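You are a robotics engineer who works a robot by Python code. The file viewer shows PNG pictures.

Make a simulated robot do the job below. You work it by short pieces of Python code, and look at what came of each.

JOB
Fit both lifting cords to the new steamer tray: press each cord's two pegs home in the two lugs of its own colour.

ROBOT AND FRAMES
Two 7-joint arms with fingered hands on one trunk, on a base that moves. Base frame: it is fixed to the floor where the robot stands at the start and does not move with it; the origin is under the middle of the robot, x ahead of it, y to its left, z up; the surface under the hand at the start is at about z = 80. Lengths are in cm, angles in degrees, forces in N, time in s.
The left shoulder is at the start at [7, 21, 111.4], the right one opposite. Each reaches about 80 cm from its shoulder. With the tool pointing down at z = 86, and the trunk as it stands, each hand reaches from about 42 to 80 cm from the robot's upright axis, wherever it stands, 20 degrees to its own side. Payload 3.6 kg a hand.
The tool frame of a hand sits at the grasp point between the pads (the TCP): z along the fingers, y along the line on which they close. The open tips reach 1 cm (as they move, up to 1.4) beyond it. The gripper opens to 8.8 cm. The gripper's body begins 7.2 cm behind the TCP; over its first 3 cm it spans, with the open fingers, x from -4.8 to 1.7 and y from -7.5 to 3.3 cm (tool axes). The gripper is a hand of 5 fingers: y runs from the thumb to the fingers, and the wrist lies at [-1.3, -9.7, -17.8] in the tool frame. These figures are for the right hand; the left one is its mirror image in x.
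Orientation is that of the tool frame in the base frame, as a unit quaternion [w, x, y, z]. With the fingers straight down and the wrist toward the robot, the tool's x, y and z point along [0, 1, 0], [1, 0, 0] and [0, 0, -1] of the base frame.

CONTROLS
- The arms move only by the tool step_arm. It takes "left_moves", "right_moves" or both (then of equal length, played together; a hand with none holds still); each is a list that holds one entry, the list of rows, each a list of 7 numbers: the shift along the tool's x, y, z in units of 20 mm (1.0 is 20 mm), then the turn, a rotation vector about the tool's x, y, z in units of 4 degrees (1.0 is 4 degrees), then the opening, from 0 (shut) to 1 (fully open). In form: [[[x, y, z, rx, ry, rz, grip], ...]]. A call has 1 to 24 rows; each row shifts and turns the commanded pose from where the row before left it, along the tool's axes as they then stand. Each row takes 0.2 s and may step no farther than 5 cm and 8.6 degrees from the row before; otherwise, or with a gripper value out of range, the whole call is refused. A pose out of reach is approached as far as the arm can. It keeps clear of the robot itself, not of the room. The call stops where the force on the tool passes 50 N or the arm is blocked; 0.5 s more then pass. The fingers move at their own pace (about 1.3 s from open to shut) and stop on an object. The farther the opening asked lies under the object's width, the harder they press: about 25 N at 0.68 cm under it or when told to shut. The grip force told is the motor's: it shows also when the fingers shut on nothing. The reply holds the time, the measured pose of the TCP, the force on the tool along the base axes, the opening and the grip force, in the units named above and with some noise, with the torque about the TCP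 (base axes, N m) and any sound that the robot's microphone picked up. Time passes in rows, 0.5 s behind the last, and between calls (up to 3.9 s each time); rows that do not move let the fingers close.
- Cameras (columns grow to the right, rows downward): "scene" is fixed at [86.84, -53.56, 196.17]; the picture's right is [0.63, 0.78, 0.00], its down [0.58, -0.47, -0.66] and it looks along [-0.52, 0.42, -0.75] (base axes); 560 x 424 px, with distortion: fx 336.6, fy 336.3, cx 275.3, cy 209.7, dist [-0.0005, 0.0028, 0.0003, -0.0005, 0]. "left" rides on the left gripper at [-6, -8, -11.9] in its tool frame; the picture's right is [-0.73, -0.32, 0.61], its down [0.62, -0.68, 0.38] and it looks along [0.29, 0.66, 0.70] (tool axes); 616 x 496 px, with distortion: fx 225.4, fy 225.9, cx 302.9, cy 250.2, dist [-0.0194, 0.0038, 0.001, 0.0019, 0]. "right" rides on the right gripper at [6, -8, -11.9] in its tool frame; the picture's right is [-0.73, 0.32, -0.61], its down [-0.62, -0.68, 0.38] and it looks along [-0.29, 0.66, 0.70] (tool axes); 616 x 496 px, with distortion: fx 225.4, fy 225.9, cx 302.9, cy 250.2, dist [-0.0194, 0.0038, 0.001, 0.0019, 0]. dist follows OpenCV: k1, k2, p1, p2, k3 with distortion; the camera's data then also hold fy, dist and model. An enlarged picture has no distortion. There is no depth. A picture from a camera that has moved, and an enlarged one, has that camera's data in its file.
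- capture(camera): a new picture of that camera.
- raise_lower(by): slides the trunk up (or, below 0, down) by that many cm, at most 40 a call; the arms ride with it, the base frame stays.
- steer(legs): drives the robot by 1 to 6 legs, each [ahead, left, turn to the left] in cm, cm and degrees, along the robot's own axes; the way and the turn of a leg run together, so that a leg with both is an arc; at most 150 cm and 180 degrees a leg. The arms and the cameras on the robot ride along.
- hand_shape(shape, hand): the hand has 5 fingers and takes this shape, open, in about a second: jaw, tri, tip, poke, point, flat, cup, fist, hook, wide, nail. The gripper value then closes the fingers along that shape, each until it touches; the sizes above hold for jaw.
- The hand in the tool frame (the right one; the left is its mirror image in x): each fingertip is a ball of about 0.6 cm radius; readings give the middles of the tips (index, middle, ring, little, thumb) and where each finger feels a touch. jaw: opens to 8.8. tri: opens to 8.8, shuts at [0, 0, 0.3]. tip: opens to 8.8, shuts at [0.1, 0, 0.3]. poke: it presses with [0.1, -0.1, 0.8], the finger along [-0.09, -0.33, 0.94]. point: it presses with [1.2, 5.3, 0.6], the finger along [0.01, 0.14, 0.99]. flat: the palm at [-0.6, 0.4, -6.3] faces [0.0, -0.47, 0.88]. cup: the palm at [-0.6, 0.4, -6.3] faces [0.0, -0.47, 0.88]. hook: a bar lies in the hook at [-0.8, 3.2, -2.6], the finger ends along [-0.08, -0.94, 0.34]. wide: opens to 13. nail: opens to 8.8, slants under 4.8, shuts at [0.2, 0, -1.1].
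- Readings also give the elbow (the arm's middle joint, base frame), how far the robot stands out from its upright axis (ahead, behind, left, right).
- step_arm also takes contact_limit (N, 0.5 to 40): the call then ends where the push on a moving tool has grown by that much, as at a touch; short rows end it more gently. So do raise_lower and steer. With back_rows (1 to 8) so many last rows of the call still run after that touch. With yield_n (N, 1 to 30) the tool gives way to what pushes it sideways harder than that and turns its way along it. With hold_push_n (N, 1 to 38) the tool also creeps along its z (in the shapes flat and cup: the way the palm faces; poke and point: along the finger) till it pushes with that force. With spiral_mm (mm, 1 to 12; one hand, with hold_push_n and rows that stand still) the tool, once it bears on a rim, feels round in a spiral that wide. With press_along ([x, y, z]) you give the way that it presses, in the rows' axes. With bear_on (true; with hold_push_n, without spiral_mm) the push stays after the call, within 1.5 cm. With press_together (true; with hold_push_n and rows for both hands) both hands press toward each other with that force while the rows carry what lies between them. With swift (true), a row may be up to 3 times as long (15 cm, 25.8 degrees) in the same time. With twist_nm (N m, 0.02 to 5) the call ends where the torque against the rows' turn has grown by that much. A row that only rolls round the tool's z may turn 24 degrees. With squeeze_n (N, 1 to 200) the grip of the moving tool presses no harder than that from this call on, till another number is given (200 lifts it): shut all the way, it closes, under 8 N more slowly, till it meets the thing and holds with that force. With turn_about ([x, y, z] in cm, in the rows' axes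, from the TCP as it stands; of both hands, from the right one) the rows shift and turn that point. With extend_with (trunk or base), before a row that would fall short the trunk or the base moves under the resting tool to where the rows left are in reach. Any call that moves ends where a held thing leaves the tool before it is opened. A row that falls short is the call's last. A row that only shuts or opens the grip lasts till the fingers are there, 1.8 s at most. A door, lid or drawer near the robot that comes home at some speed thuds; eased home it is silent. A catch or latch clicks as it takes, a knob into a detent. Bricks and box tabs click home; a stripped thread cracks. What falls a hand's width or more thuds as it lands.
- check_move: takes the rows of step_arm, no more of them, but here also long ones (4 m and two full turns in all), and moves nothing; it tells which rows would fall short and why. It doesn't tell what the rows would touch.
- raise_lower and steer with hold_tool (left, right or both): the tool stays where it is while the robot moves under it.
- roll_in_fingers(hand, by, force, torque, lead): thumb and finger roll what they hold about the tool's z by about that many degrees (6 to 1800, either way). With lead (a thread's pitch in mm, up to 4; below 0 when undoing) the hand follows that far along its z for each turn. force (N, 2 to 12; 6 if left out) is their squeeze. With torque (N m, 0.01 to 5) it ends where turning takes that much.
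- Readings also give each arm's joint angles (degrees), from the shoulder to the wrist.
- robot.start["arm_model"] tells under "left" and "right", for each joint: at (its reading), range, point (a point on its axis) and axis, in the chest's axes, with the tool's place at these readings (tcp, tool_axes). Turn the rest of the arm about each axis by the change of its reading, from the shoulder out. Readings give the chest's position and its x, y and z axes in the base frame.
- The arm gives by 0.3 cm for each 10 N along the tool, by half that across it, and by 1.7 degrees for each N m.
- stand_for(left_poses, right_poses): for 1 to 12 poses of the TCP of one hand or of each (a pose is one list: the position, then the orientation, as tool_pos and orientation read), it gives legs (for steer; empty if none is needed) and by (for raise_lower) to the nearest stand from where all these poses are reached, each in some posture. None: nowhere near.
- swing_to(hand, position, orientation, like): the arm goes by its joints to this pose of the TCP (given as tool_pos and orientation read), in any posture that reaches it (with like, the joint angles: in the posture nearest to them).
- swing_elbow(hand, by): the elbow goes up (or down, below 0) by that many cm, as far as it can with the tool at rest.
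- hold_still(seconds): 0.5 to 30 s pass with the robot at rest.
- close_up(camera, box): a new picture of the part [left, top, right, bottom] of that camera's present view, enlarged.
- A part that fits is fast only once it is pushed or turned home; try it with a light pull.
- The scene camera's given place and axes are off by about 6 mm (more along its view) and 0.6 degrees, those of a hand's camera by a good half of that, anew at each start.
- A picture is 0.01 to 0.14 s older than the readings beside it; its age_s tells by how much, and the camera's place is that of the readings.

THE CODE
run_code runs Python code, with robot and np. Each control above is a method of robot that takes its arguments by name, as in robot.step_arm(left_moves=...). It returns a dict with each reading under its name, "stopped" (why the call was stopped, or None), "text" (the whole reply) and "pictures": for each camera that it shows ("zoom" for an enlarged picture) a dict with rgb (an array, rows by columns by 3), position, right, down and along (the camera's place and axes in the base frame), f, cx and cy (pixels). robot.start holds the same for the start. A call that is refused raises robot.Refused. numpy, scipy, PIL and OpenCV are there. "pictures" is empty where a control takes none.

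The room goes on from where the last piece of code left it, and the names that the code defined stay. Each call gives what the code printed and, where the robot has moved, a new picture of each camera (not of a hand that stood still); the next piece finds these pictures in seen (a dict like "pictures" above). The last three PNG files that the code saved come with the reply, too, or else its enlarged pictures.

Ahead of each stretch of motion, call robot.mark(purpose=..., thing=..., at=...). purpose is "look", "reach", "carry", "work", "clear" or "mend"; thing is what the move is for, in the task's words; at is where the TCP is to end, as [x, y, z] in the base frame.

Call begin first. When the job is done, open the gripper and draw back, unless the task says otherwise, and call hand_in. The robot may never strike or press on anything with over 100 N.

Request:
begin()

```text
The code runs in /workdir/runs/start0.
clock: 0.0
left_tool_pos: [49.74, 22.89, 100.13]
left_orientation: [0.0, 0.707, 0.707, 0.0]
left_ft_force: [0.2, 0.2, 0.8]
left_ft_torque: [-0.03, 0.0, 0.0]
left_gripper_width: 8.74
left_finger_force: 0.1
left_shape: jaw
left_fingertips: [[-0.58, 4.9, 0.19], [0.94, 5.03, 0.29], [2.28, 4.99, 0.05], [3.57, 4.82, -1.62], [-0.03, -5.0, 0.06]]
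left_joint angles: [92.0, 64.1, -79.1, 123.2, 65.9, -80.9, 59.6]
left_elbow: [23.11, 47.37, 112.4]
right_tool_pos: [55.54, -12.33, 112.4]
right_orientation: [0.0, 0.708, 0.706, -0.001]
right_ft_force: [0.6, -0.2, -0.1]
right_ft_torque: [0.02, 0.03, 0.0]
right_gripper_width: 8.76
right_finger_force: 0.1
right_shape: jaw
right_fingertips: [[0.5, 4.92, 0.24], [-0.92, 5.0, 0.34], [-2.27, 4.95, -0.02], [-3.62, 4.84, -1.6], [-0.02, -5.01, 0.06]]
right_joint angles: [120.7, 37.8, -96.1, 98.5, 83.4, -80.9, 61.6]
right_elbow: [29.5, -37.19, 124.83]
trunk travel left (down, up): [-65.0, 29.0]
robot x, y, heading: [0.1, -0.06, 0.2]
stands out: [61.9, 26.7, 54.2, 44.2]
chest position: [0.33, -0.03, 111.29]
chest axes: [[1.0, 0.0, -0.0028], [0.0, 1.0, -0.0005], [0.0028, 0.0005, 1.0]]
at 0 s; pictures: scene, right, left
```

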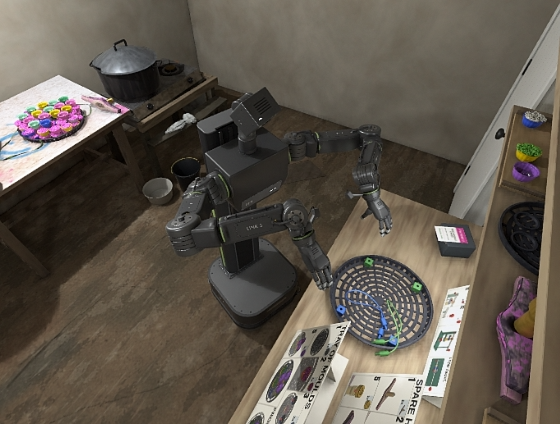

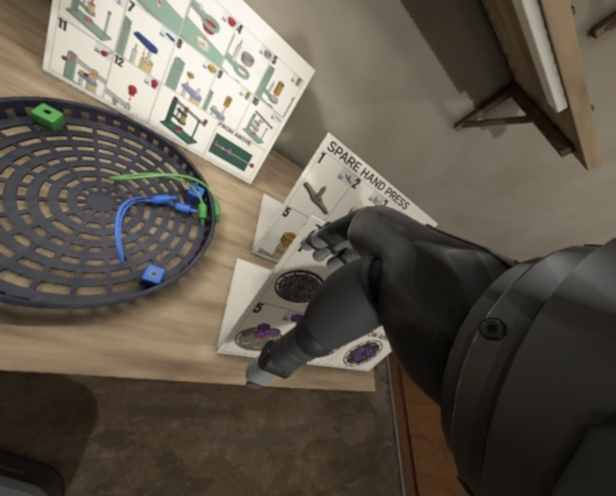

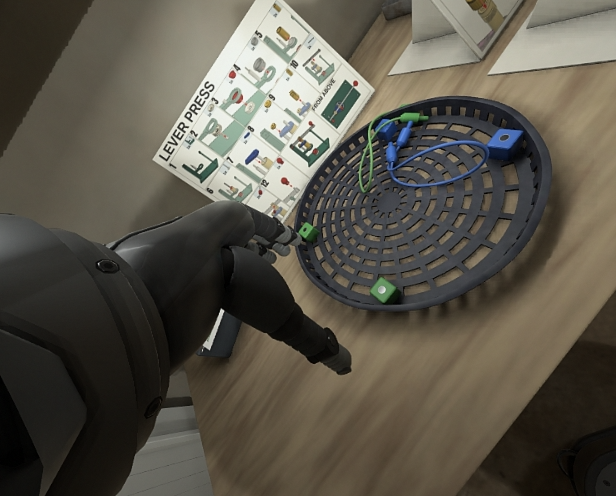

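```python
import numpy as np, cv2
from PIL import Image
print(robot.start.keys())
for c,p in robot.start['pictures'].items():
    print(c,{k:v for k,v in p.items() if k!='rgb'})
z1=robot.close_up(camera='scene',box=[320,245,445,365])
z2=robot.close_up(camera='right',box=[80,150,240,300])
z3=robot.close_up(camera='left',box=[345,85,535,215])
for z in (z1,z2,z3):
    print({k:(v if k!='rgb' else v.shape) for k,v in z['pictures']['zoom'].items()})
print(z1['text'])
```

```text
dict_keys(['stopped', 'text', 'clock', 'left_tool_pos', 'left_orientation', 'left_ft_force', 'left_ft_torque', 'left_gripper_width', 'left_finger_force', 'left_shape', 'left_fingertips', 'left_joint angles', 'left_elbow', 'right_tool_pos', 'right_orientation', 'right_ft_force', 'right_ft_torque', 'right_gripper_width', 'right_finger_force', 'right_shape', 'right_fingertips', 'right_joint angles', 'right_elbow', 'trunk travel left (down, up)', 'robot x, y, heading', 'stands out', 'chest position', 'chest axes', 'pictures', 'arm_model'])
scene {'position': array([ 86.84, -53.56, 196.17]), 'right': array([0.6292, 0.7772, 0.    ]), 'down': array([ 0.5814, -0.4707, -0.6637]), 'along': array([-0.5158,  0.4176, -0.748 ]), 'f': 336.6, 'cx': 275.3, 'cy': 209.7, 'fy': 336.3, 'dist': array([-0.0005,  0.0028,  0.0003, -0.0005,  0.    ]), 'model': 'radial', 'age_s': 0.025}
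right {'position': array([ 47.38,  -6.28, 124.27]), 'right': array([ 0.3224, -0.7262,  0.6071]), 'down': array([-0.6825, -0.6227, -0.3826]), 'along': array([ 0.656 , -0.2909, -0.6964]), 'f': 225.4, 'cx': 302.9, 'cy': 250.2, 'fy': 225.9, 'dist': array([-0.0194,  0.0038,  0.001 ,  0.0019,  0.    ]), 'model': 'radial', 'age_s': 0.027}
left {'position': array([ 41.9 ,  16.87, 112.06]), 'right': array([-0.3228, -0.7266, -0.6064]), 'down': array([-0.6829,  0.6225, -0.3823]), 'along': array([ 0.6553,  0.2907, -0.6971]), 'f': 225.4, 'cx': 302.9, 'cy': 250.2, 'fy': 225.9, 'dist': array([-0.0194,  0.0038,  0.001 ,  0.0019,  0.    ]), 'model': 'radial', 'age_s': 0.054}
{'position': array([ 86.84, -53.56, 196.17]), 'right': array([0.6292, 0.7772, 0.    ]), 'down': array([ 0.5814, -0.4707, -0.6637]), 'along': array([-0.5158,  0.4176, -0.748 ]), 'f': 1177.2, 'cx': -95.3, 'cy': -123.6, 'age_s': 0.025, 'rgb': (420, 560, 3)}
{'position': array([ 47.38,  -6.28, 124.27]), 'right': array([ 0.3224, -0.7262,  0.6071]), 'down': array([-0.6825, -0.6227, -0.3826]), 'along': array([ 0.656 , -0.2909, -0.6964]), 'f': 737.4, 'cx': 785.1, 'cy': 335.5, 'age_s': 0.027, 'rgb': (500, 616, 3)}
{'position': array([ 41.9 ,  16.87, 112.06]), 'right': array([-0.3228, -0.7266, -0.6064]), 'down': array([-0.6829,  0.6225, -0.3823]), 'along': array([ 0.6553,  0.2907, -0.6971]), 'f': 716.5, 'cx': -134.0, 'cy': 573.8, 'age_s': 0.054, 'rgb': (500, 616, 3)}
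3.50 times; it has an f, cx and cy of its own
at 0 s; pictures: 002_zoom.png, 003_zoom.png, 004_zoom.png
```

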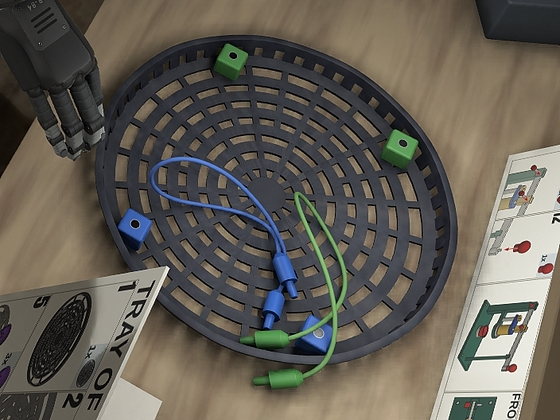

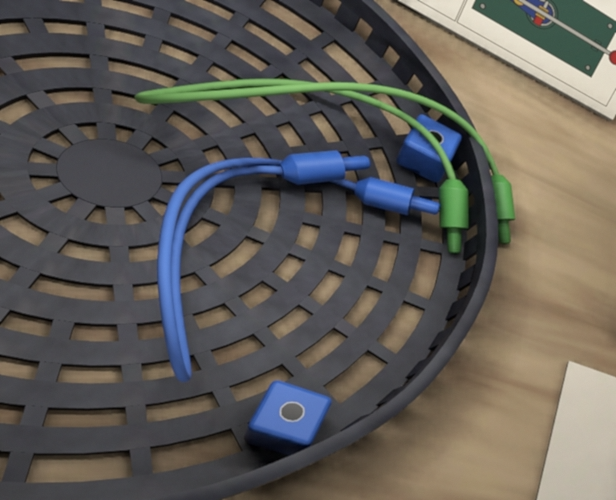

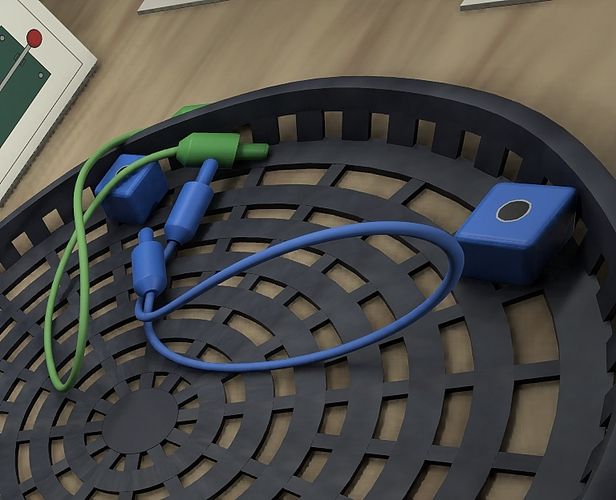

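```python
Z={}
def zoom(name,cam,box):
    z=robot.close_up(camera=cam,box=box)['pictures']['zoom']
    Z[name]=z
    Image.fromarray(z['rgb']).save(f'{name}.png')
    print(name,z['rgb'].shape,z['f'],z['cx'],z['cy'])
    return z
zoom('s_pegs','scene',[350,300,420,360])
zoom('r_pegs','right',[140,165,235,235])
zoom('l_pegs','left',[360,98,440,170])
```

```text
s_pegs (420, 560, 3) 2356.1 -488.3 -632.7
r_pegs (500, 616, 3) 1423.1 1046.1 571.1
l_pegs (500, 616, 3) 1531.7 -357.0 1046.4
at 0 s; pictures: s_pegs.png, r_pegs.png, l_pegs.png
```

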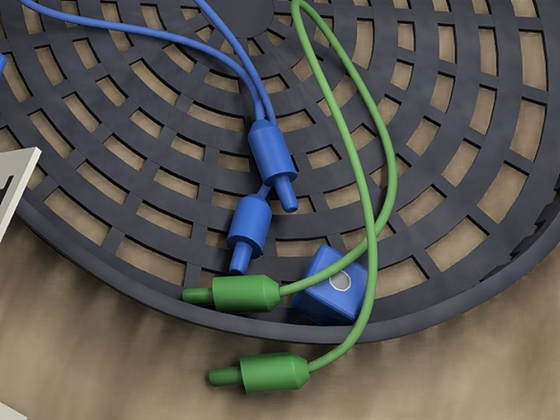

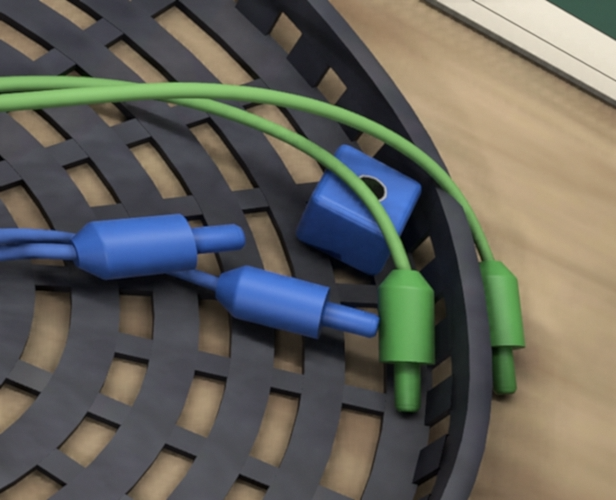

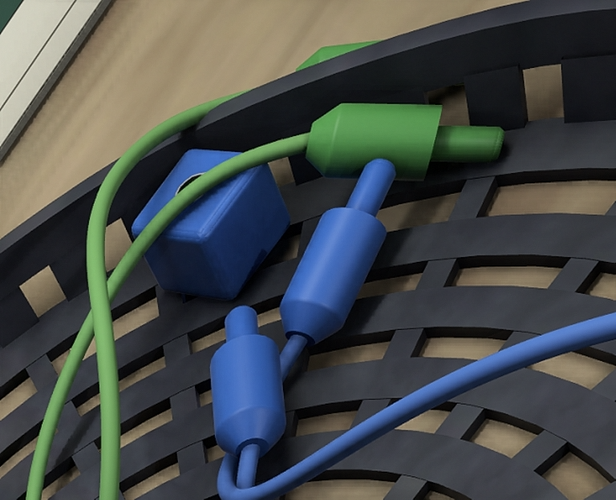

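```python
zoom('l_b1','left',[470,105,560,180])
zoom('l_g','left',[290,210,420,315])
zoom('r_g','right',[5,85,105,165])
```

```text
l_b1 (500, 616, 3) 1458.8 -1082.7 958.7
l_g (500, 616, 3) 1064.6 61.1 192.3
r_g (500, 616, 3) 1303.6 1785.0 995.0
at 0 s; pictures: l_b1.png, l_g.png, r_g.png
```

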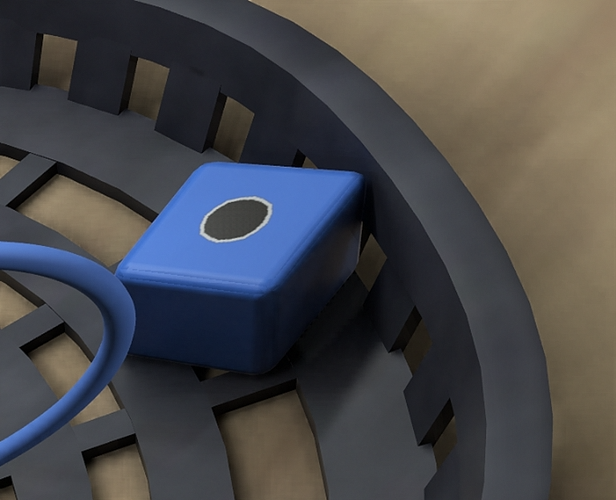

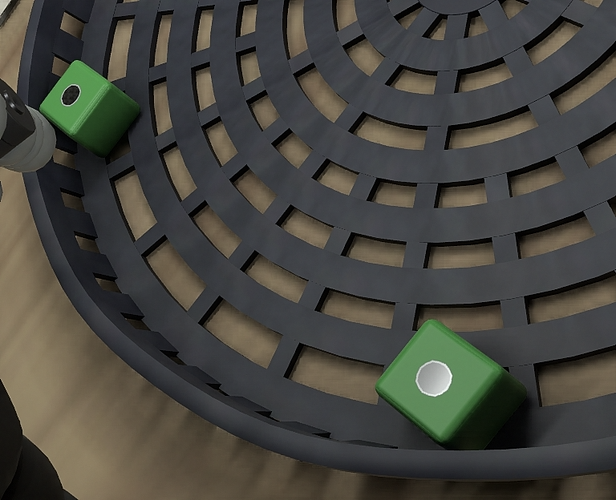

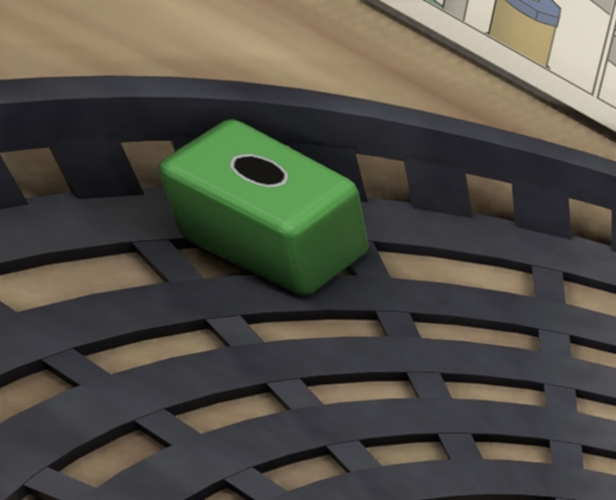

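```python
zoom('s_old','scene',[0,80,120,170])
zoom('s_card','scene',[245,310,365,424])
zoom('s_card2','scene',[420,210,490,270])
```

```text
s_old (420, 560, 3) 1570.0 1282.6 605.2
s_card (420, 560, 3) 1240.8 170.4 -370.1
s_card2 (420, 560, 3) 2352.8 -977.2 -1.9
at 0 s; pictures: s_old.png, s_card.png, s_card2.png
```

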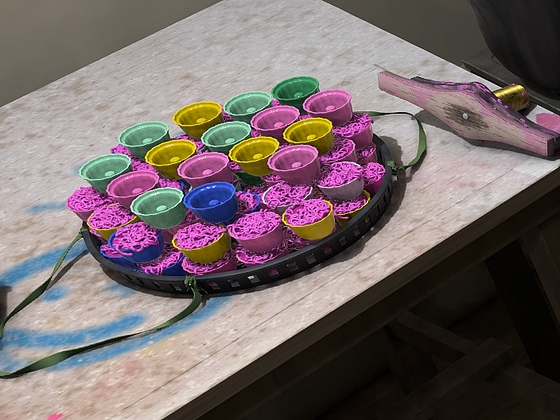

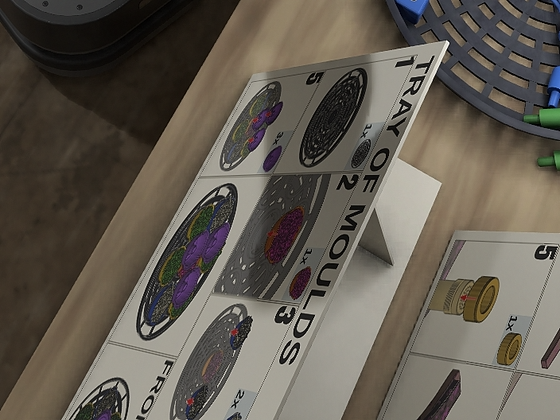

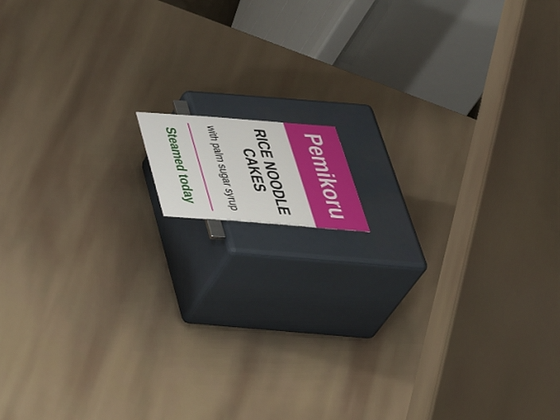

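```python
Z['z1']=z1['pictures']['zoom'];Z['z2']=z2['pictures']['zoom'];Z['z3']=z3['pictures']['zoom']
def ray(p,uv):
    u,v=uv
    if 'dist' in p and p['dist'] is not None:
        K=np.array([[p['f'],0,p['cx']],[0,p.get('fy',p['f']),p['cy']],[0,0,1]])
        x,y=cv2.undistortPoints(np.array([[[u,v]]],float),K,np.array(p['dist']))[0,0]
    else:
        x=(u-p['cx'])/p['f'];y=(v-p['cy'])/p['f']
    d=np.array(p['right'])*x+np.array(p['down'])*y+np.array(p['along'])
    return np.array(p['position'],float),d/np.linalg.norm(d)
def proj(p,X):
    d=np.array(X,float)-p['position']
    x,y,z=d@p['right'],d@p['down'],d@p['along']
    x/=z;y/=z
    if 'dist' in p and p['dist'] is not None:
        k1,k2,p1,p2,k3=p['dist'];r2=x*x+y*y
        s=1+k1*r2+k2*r2*r2+k3*r2**3
        x,y=x*s+2*p1*x*y+p2*(r2+2*x*x),y*s+p1*(r2+2*y*y)+2*p2*x*y
    return np.array([p['f']*x+p['cx'],p.get('fy',p['f'])*y+p['cy']])
def tri(obs,verbose=True):
    A=np.zeros((3,3));b=np.zeros(3);rs=[]
    for n,uv in obs:
        p=Z[n] if isinstance(n,str) else n
        o,d=ray(p,uv);M=np.eye(3)-np.outer(d,d)
        A+=M;b+=M@o;rs.append((o,d))
    X=np.linalg.solve(A,b)
    e=[round(float(np.linalg.norm(np.cross(X-o,d))),2) for o,d in rs]
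    return X,e
def onz(n,uv,z):
    p=Z[n] if isinstance(n,str) else n
    o,d=ray(p,uv);return o+d*(z-o[2])/d[2]
OBS={
'B1':[('l_b1',(237,220)),('z2',(292,411)),('z1',(134.5,224))],
'B2':[('l_pegs',(192,184)),('r_pegs',(371,189)),('s_pegs',(340,282))],
'G1':[('l_g',(433,378)),('z1',(233,56))],
'G2':[('l_g',(71,95)),('r_g',(259,170)),('z1',(402,143))],
'bA_tip':[('l_pegs',(241,311)),('r_pegs',(242,236)),('s_pegs',(290,208))],
'bA_tail':[('l_pegs',(249,446)),('r_pegs',(76,251)),('s_pegs',(264,124))],
'bB_tip':[('l_pegs',(382,164)),('r_pegs',(378,325)),('s_pegs',(238,271))],
'bB_tail':[('l_pegs',(300,337)),('r_pegs',(219,283)),('s_pegs',(260,196))],
'gA_tip':[('l_pegs',(502,143)),('r_pegs',(407,409)),('s_pegs',(183,295))],
'gA_tail':[('l_pegs',(309,143)),('r_pegs',(403,271)),('s_pegs',(279,291))],
'gB_tip':[('r_pegs',(505,392)),('s_pegs',(208,377))],
'gB_tail':[('r_pegs',(490,262)),('s_pegs',(308,368))],
}
P={}
for k,o in OBS.items():
    X,e=tri(o);P[k]=X
    s=''
    if len(o)==3:
        X2,e2=tri(o[:2]);s=f'hands only {X2.round(2)} {e2}'
    print(k,X.round(2),e,s)
for k in('bA','bB','gA','gB'):
    d=P[k+'_tip']-P[k+'_tail'];print(k,np.linalg.norm(d).round(2),(d/np.linalg.norm(d)).round(2))
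import json
print(robot.start['arm_model'])
```

```text
B1 [60.69 -1.77 83.51] [0.44, 0.19, 0.49] hands only [60.76 -1.53 83.73] [0.22, 0.22]
B2 [79.2   3.75 83.52] [0.28, 0.2, 0.36] hands only [78.99  3.93 83.85] [0.13, 0.13]
G1 [53.79 20.81 84.27] [0.25, 0.25] 
G2 [71.99 26.48 83.94] [0.05, 0.2, 0.15] hands only [71.7  26.36 84.3 ] [0.07, 0.07]
bA_tip [75.35  5.27 82.5 ] [0.27, 0.16, 0.36] hands only [75.26  5.43 82.73] [0.11, 0.11]
bA_tail [71.69  7.71 82.28] [0.23, 0.18, 0.26] hands only [71.52  7.81 82.58] [0.13, 0.13]
bB_tip [75.77  0.77 82.6 ] [0.26, 0.14, 0.33] hands only [75.72  0.93 82.79] [0.11, 0.11]
bB_tail [73.93  4.83 81.84] [0.2, 0.13, 0.26] hands only [73.84  4.95 82.05] [0.09, 0.09]
gA_tip [74.76 -1.53 81.32] [0.3, 0.19, 0.4] hands only [74.68 -1.32 81.58] [0.12, 0.12]
gA_tail [77.67  1.35 83.12] [0.28, 0.17, 0.38] hands only [77.57  1.53 83.36] [0.11, 0.11]
gB_tip [77.92 -3.39 80.64] [0.31, 0.31] 
gB_tail [80.7  -0.19 82.29] [0.25, 0.25] 
bA 4.4 [ 0.83 -0.55  0.05]
bB 4.52 [ 0.41 -0.9   0.17]
gA 4.47 [-0.65 -0.64 -0.4 ]
gB 4.55 [-0.61 -0.7  -0.36]
{'left': {'at': [91.98, 64.06, -79.1, 123.2, 65.85, -80.92, 59.61], 'range': [[-66.0, 170.0], [-23.0, 147.0], [-147.0, 147.0], [2.0, 144.0], [-164.0, 164.0], [-81.0, 81.0], [-172.0, 172.0]], 'point': [[6.69, 14.18, 0.04], [6.69, 20.98, 0.04], [10.71, 29.25, 0.2], [22.64, 47.31, 1.2], [29.7, 40.88, 3.24], [39.47, 24.01, 6.74], [42.8, 24.01, 2.36]], 'axis': [[0.0, -1.0, -0.0005], [-0.0374, -0.0005, 0.9993], [-0.4371, -0.8993, -0.0168], [0.2067, -0.0823, -0.9749], [-0.4932, 0.8519, -0.1764], [-0.6865, -0.5057, -0.5225], [-0.6055, -0.0004, 0.7959]], 'slides': [False, False, False, False, False, False, False], 'tcp': [49.24, 22.76, -11.0], 'tool_axes': [[0.0, 1.0, 0.0004], [1.0, 0.0, 0.0046], [0.0046, 0.0004, -1.0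]]}, 'right': {'at': [120.72, 37.77, -96.09, 98.47, 83.44, -80.94, 61.56], 'range': [[-66.0, 170.0], [-23.0, 147.0], [-147.0, 147.0], [2.0, 144.0], [-164.0, 164.0], [-81.0, 81.0], [-172.0, 172.0]], 'point': [[6.69, -14.29, 0.03], [6.69, -21.08, 0.02], [12.93, -26.72, 3.76], [29.18, -37.59, 13.11], [35.77, -30.93, 15.86], [45.09, -13.75, 19.02], [48.42, -13.75, 14.64]], 'axis': [[0.0, -1.0, -0.0005], [0.5133, 0.0004, -0.8582], [0.6784, -0.6126, 0.4055], [-0.4546, 0.0835, 0.8868], [0.4708, 0.8676, 0.1597], [0.6992, -0.4774, 0.5322], [0.6055, -0.0005, -0.7959]], 'slides': [False, False, False, False, False, False, False], 'tcp': [54.86, -12.49, 1.28], 'tool_axes': [[0.0013, 1.0, 0.0004], [1.0, -0.0013, 0.0046], [0.0046, 0.0004, -1.0]]}}
at 0 s; pictures: none, as the robot has not moved
```

```python
for c in ('scene','left','right'):
    Z[c+'0']=robot.start['pictures'][c]
zoom('l_tray','left',[285,85,565,320])
zoom('r_tray','right',[0,85,260,315])
im=Image.fromarray(Z['right0']['rgb']).resize((1232,992),Image.LANCZOS);im.save('r0big.png')
```

```text
l_tray (500, 616, 3) 471.8 47.9 353.1
r_tray (500, 616, 3) 476.3 678.3 360.8
at 0 s; pictures: l_tray.png, r_tray.png, r0big.png
```

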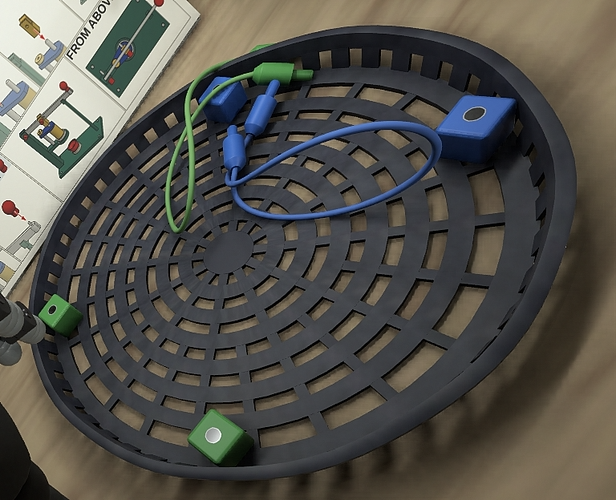

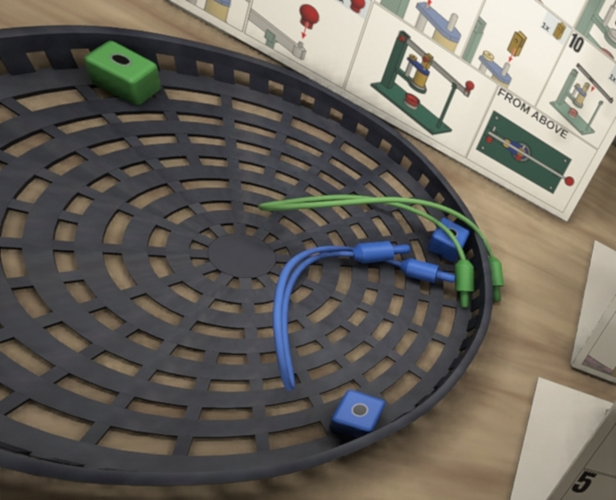

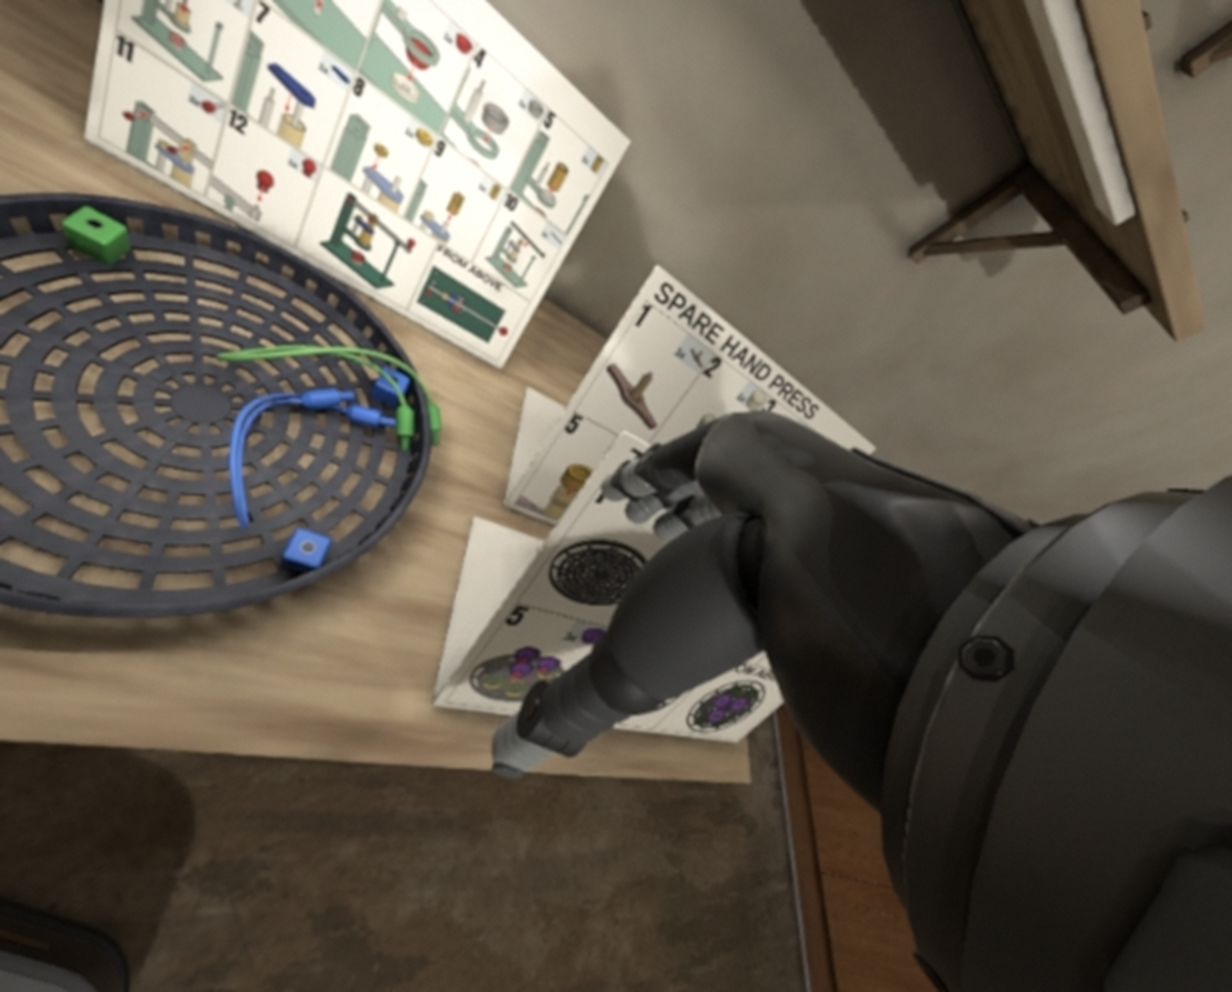

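```python
im=Image.fromarray(Z['left0']['rgb']).resize((1232,992),Image.LANCZOS);im.save('l0big.png')
im=Image.fromarray(Z['scene0']['rgb']).resize((1120,848),Image.LANCZOS);im.save('s0big.png')
zoom('s_base','scene',[195,210,375,345])
```

```text
s_base (420, 560, 3) 1046.3 249.7 -1.1
at 0 s; pictures: l0big.png, s0big.png, s_base.png
```

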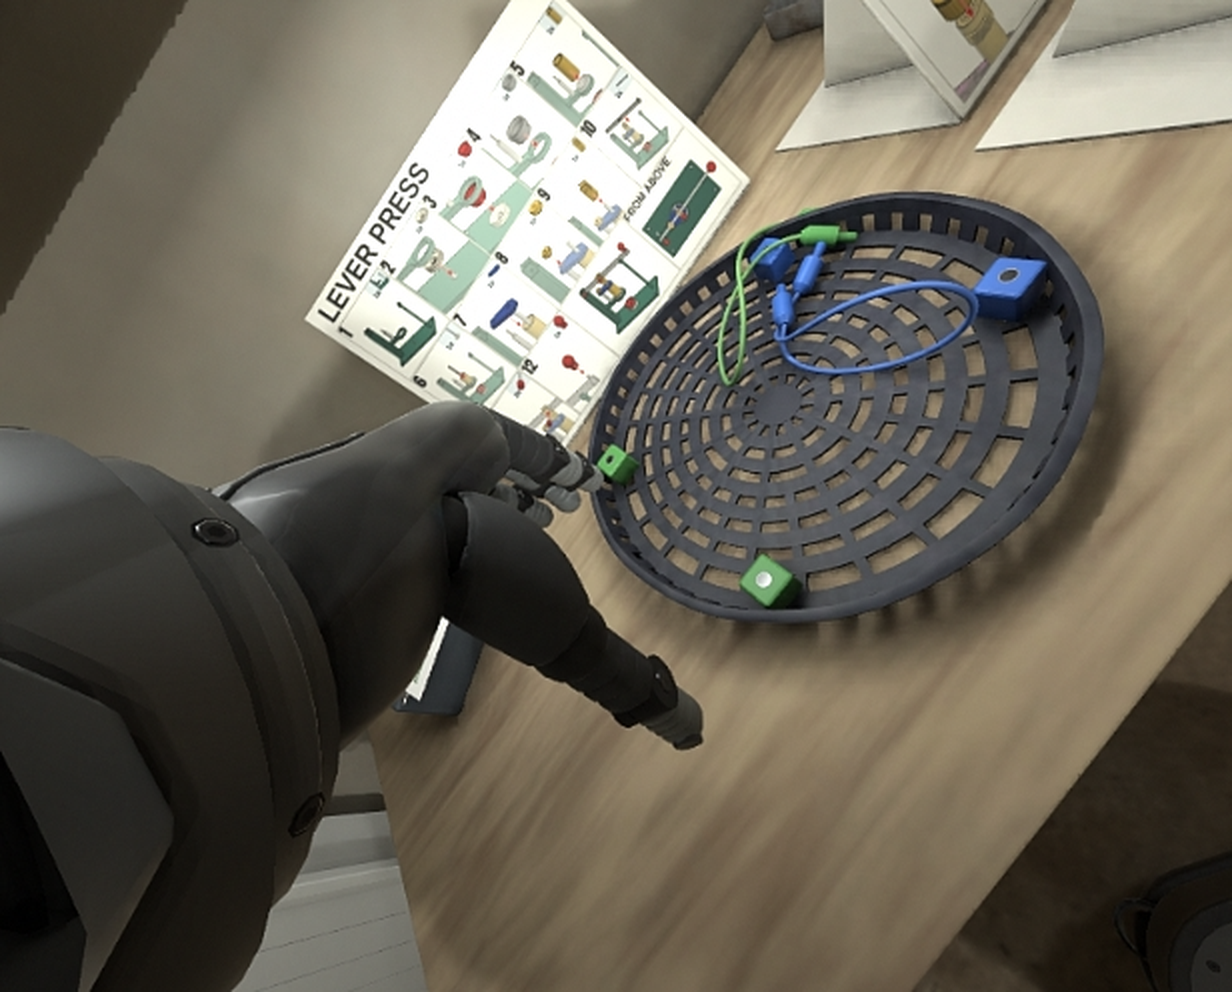

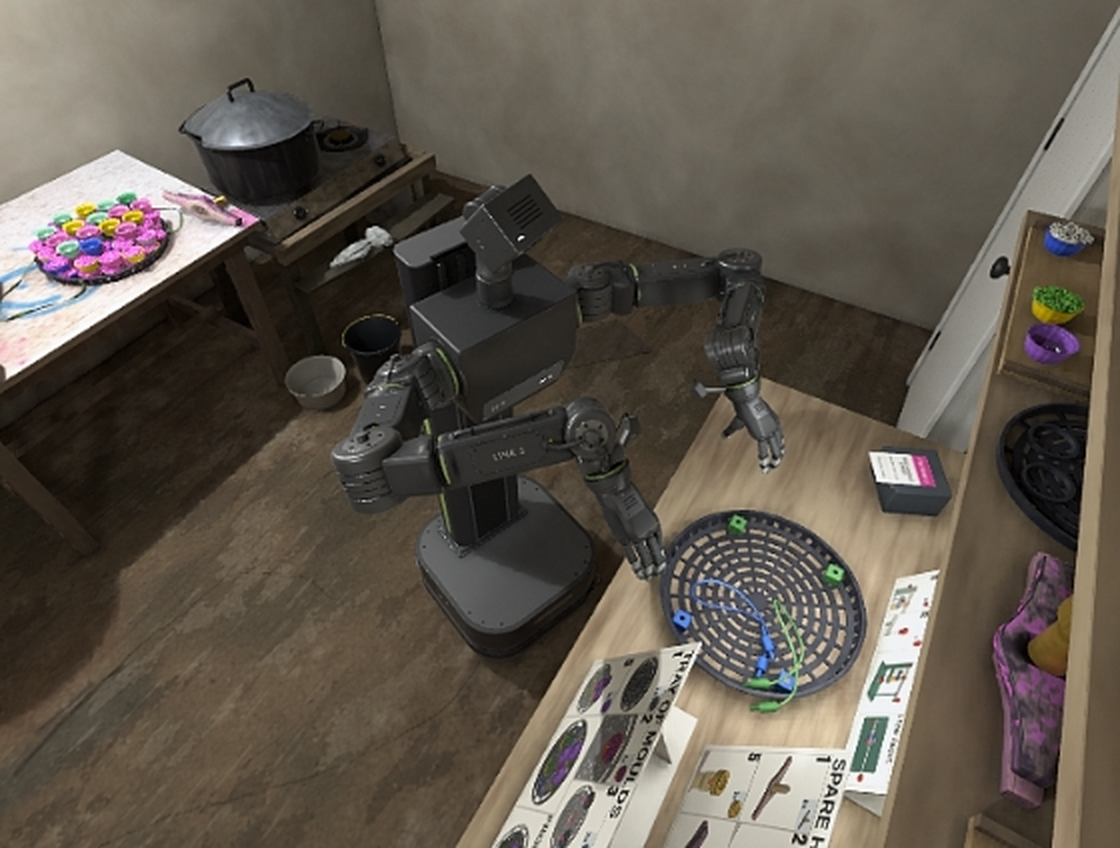

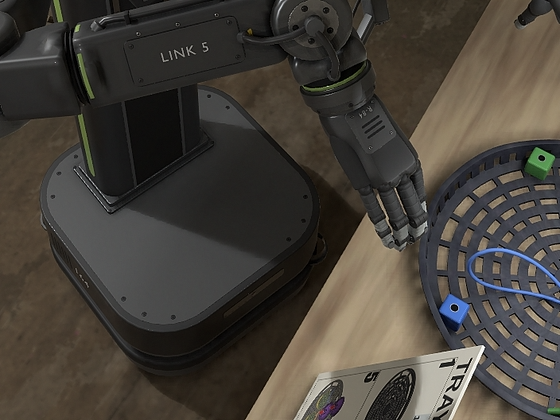

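```python
from scipy.optimize import least_squares
from scipy.spatial.transform import Rotation as Rot
def camof(n):
    return 'scene' if (n.startswith('s') or n=='z1') else ('right' if (n.startswith('r') or n=='z2') else 'left')
h=lambda u,v:((u+0.5)/2-0.5,(v+0.5)/2-0.5)
OBS.update({
'ctr':[('l_tray',(229,249)),('r_tray',(241,256)),('z1',(266,192))],
'lev_br':[('left0',h(749,179)),('right0',h(501,367)),('scene0',h(844,790))],
'lev_bl':[('right0',h(86,138)),('scene0',h(897,578))],
'sp_bk':[('left0',h(777,151)),('right0',h(527,388))],
'sp_fr':[('left0',h(963,119)),('right0',h(505,505)),('scene0',h(706,747))],
'tm_bk':[('left0',h(976,150)),('right0',h(474,517)),('s_card',(441,182))],
'tm_fr':[('right0',h(435,705)),('s_card',(252,74))],
'tm_top':[('right0',h(623,432)),('s_card',(449,41))],
})
def corr(p,c):
    # c: dpos(3) in camera axes, drot(3) in camera axes (rad)
    R=np.array([p['right'],p['down'],p['along']]).T
    q=dict(p);R2=R@Rot.from_rotvec(c[3:]).as_matrix()
    q['position']=p['position']+R@c[:3];q['right'],q['down'],q['along']=R2.T
    return q
keys=list(OBS)
def res(x):
    C={'left':x[0:6],'right':x[6:12],'scene':x[12:18]}
    r=[]
    for i,k in enumerate(keys):
        X=x[18+3*i:21+3*i]
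        for n,uv in OBS[k]:
            p=corr(Z[n],C[camof(n)])
            s=0.7 if n.endswith('0') else 2.0
            r+=list((proj(p,X)-np.array(uv))/s)
    for c,sp,sr in(('left',.25,.25),('right',.25,.25),('scene',.5,.45)):
        r+=list(C[c][:3]/sp)+list(np.degrees(C[c][3:])/sr)
    g=lambda k:x[18+3*keys.index(k):21+3*keys.index(k)]
    for k in('B2','G1','G2'): r.append((g(k)[2]-g('B1')[2])/0.03)
    r.append((g('sp_bk')[2]-g('tm_bk')[2])/0.08)
    r.append((g('sp_bk')[2]-80.2)/0.5)
    return np.array(r)
x0=np.concatenate([np.zeros(18)]+[tri(OBS[k])[0] for k in keys])
s=least_squares(res,x0,loss='soft_l1')
CAL={'left':s.x[0:6],'right':s.x[6:12],'scene':s.x[12:18]}
for c in CAL: print(c,CAL[c][:3].round(2),np.degrees(CAL[c][3:]).round(2))
for i,k in enumerate(keys):
    P[k]=s.x[18+3*i:21+3*i];print(k,P[k].round(2))
print(np.round(s.fun,1))
def C_(n): return corr(Z[n],CAL[camof(n)])
for uv in [(0,741),(400,760),(750,783)]: print('edge r',onz(C_('right0'),h(*uv),80).round(1))
for uv in [(1232,565),(880,992),(400,860),(370,740)]: print('edge l',onz(C_('left0'),h(*uv),80).round(1))
for uv in [(738,375),(455,848),(960,452)]: print('edge s',onz(C_('scene0'),h(*uv),80).round(1))
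```

```text
left [-0.    0.2  -0.26] [-0.08 -0.04  0.12]
right [ 0.09 -0.09  0.22] [-0.07  0.39 -0.07]
scene [0.1  0.17 0.05] [-0.23  0.21 -0.05]
B1 [61.16 -1.88 82.99]
B2 [79.93  3.65 82.99]
G1 [54.22 21.33 82.99]
G2 [72.85 26.95 82.99]
bA_tip [76.07  5.21 81.86]
bA_tail [72.35  7.67 81.6 ]
bB_tip [76.45  0.63 82.03]
bB_tail [74.61  4.73 81.17]
gA_tip [75.4  -1.69 80.76]
gA_tail [78.37  1.23 82.58]
gB_tip [78.65 -3.54 80.37]
gB_tail [81.44 -0.32 82.  ]
ctr [66.81 12.39 80.74]
lev_br [95.07 -2.85 80.63]
lev_bl [80.72 36.25 80.75]
sp_bk [95.72 -7.13 80.2 ]
sp_fr [ 78.06 -13.76  80.37]
tm_bk [ 74.37 -11.59  80.21]
tm_fr [ 56.5  -18.34  80.62]
tm_top [ 70.58 -13.1  106.06]
[ 0.1  0.   0.1 -0.4  0.3 -0.4  0.8  0.5  0.6 -0.5  0.5 -0.4 -0.  -0.
 -0.  -0.2 -0.8 -0.1 -0.1  0.5  0.2 -0.1  0.4 -0.1 -0.2 -0.1  0.6  0.1
  0.   0.4  0.5 -0.6 -1.  -0.2 -0.1 -0.2 -0.5  0.  -0.2  0.5 -0.6 -0.3
 -0.4  0.2 -1.   0.6 -0.1 -0.1 -0.2  0.3  0.3  0.   0.2 -0.1 -0.2  0.1
  0.6  0.   0.1  0.5  0.7 -0.2  0.   0.1  0.1 -0.1 -0.1  0.4  0.5 -0.3
 -0.6 -0.3 -0.9  0.3  0.5 -0.1 -5.   0.2 -0.1 -0.2 -0.4  0.9 -0.2 -0.2
 -0.2  0.1 -0.2  0.1  0.4  0.3 -0.  -0.3  0.2  0.1 -0.  -0.1  0.1  0.1
  0.   0.1  0.1  0.  -0.1 -0.4 -0.7  0.2 -0.   0.8 -1.  -0.3 -0.2  0.5
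  0.3 -0.4  0.9 -0.3  1.6 -0.3  0.2  0.3  0.1 -0.5  0.5 -0.1  0.  -0.
  0.  -0.   0. ]
edge r [43.6  3.  80. ]
edge r [ 51.8 -18.2  80. ]
edge r [ 67.5 -61.6  80. ]
edge l [43.6  4.1 80. ]
edge l [35.2 28.5 80. ]
edge l [53.  67.5 80. ]
edge l [67.3 73.2 80. ]
edge s [25.3 55.9 80. ]
edge s [ 64.2 -52.7  80. ]
edge s [72.1 75.5 80. ]
at 0 s; pictures: none, as the robot has not moved
```

```python
def overlay(n,curves,name=None,scale=2,p=None):
    p=C_(n) if p is None else p
    im=cv2.resize(np.ascontiguousarray(p['rgb']),None,fx=scale,fy=scale,interpolation=cv2.INTER_CUBIC)
    for pts,col in curves:
        uv=np.array([(proj(p,X)+0.5)*scale-0.5 for X in pts if (np.array(X)-p['position'])@p['along']>1])
        if len(uv)==1: cv2.drawMarker(im,tuple(int(round(a)) for a in uv[0]),col,cv2.MARKER_CROSS,12,1)
        elif len(uv)>1: cv2.polylines(im,[np.round(uv*16).astype(np.int32)],False,col,1,cv2.LINE_AA,4)
    Image.fromarray(im).save(name or f'ov_{n}.png')
def circ(c,r,n=(0,0,1),N=200):
    n=np.array(n,float);n/=np.linalg.norm(n);a=np.cross(n,[1,0.1,0.2]);a/=np.linalg.norm(a);b=np.cross(n,a)
    t=np.linspace(0,2*np.pi,N);return np.array(c)+r*(np.outer(np.cos(t),a)+np.outer(np.sin(t),b))
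ctr=np.mean([P[k] for k in('B1','B2','G1','G2')],0);print(ctr,P['ctr'])
# outer top edge of the rim
pts={'l_tray':[(385,25),(480,48),(560,135),(577,190),(110,136),(45,262),(280,46)],
     'r_tray':[(60,28),(200,47),(350,103),(440,180),(491,300),(465,375)],
     'z1':[(250,36),(340,62),(430,140),(458,240),(425,325),(340,361),(150,68),(97,170)]}
def rr(x):
    r=[]
    for n,l in pts.items():
        for uv in l:
            X=onz(C_(n),uv,x[3]);r.append(np.hypot(X[0]-x[0],X[1]-x[1])-x[2])
    return r
s=least_squares(rr,[67,12.5,18,83]);print(s.x,np.round(s.fun,2))
RIM=s.x
cv=[(circ([RIM[0],RIM[1],RIM[3]],RIM[2]),(255,0,0)),(circ([RIM[0],RIM[1],RIM[3]],RIM[2]-0.7),(255,255,0)),(circ([RIM[0],RIM[1],80.7],16.8),(0,255,255))]
for k in('bA','bB','gA','gB'): cv.append(([P[k+'_tip'],P[k+'_tail']],(255,255,255)))
for n in('s_pegs','r_pegs','l_pegs'): overlay(n,cv)
for k in('gA_tip','gA_tail','gB_tip','gB_tail'): print(k,np.hypot(*(P[k][:2]-RIM[:2])))
```

```text
[67.04005639 12.51452976 82.98758566] [66.8122283  12.38615316 80.74402667]
[67.24452267 12.44651001 18.25333858 82.84177963] [ 0.2  -0.02 -0.09  0.2   1.19 -0.95 -0.39  0.09 -0.26 -0.2  -0.73 -0.05
  0.22  0.24  0.13  0.41  0.18  0.36 -0.11 -0.4  -0.  ]
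gA_tip 16.324904819252843
gA_tail 15.799844890863321
gB_tip 19.63964289328063
gB_tail 19.098108505107152
at 0 s; pictures: ov_s_pegs.png, ov_r_pegs.png, ov_l_pegs.png
```

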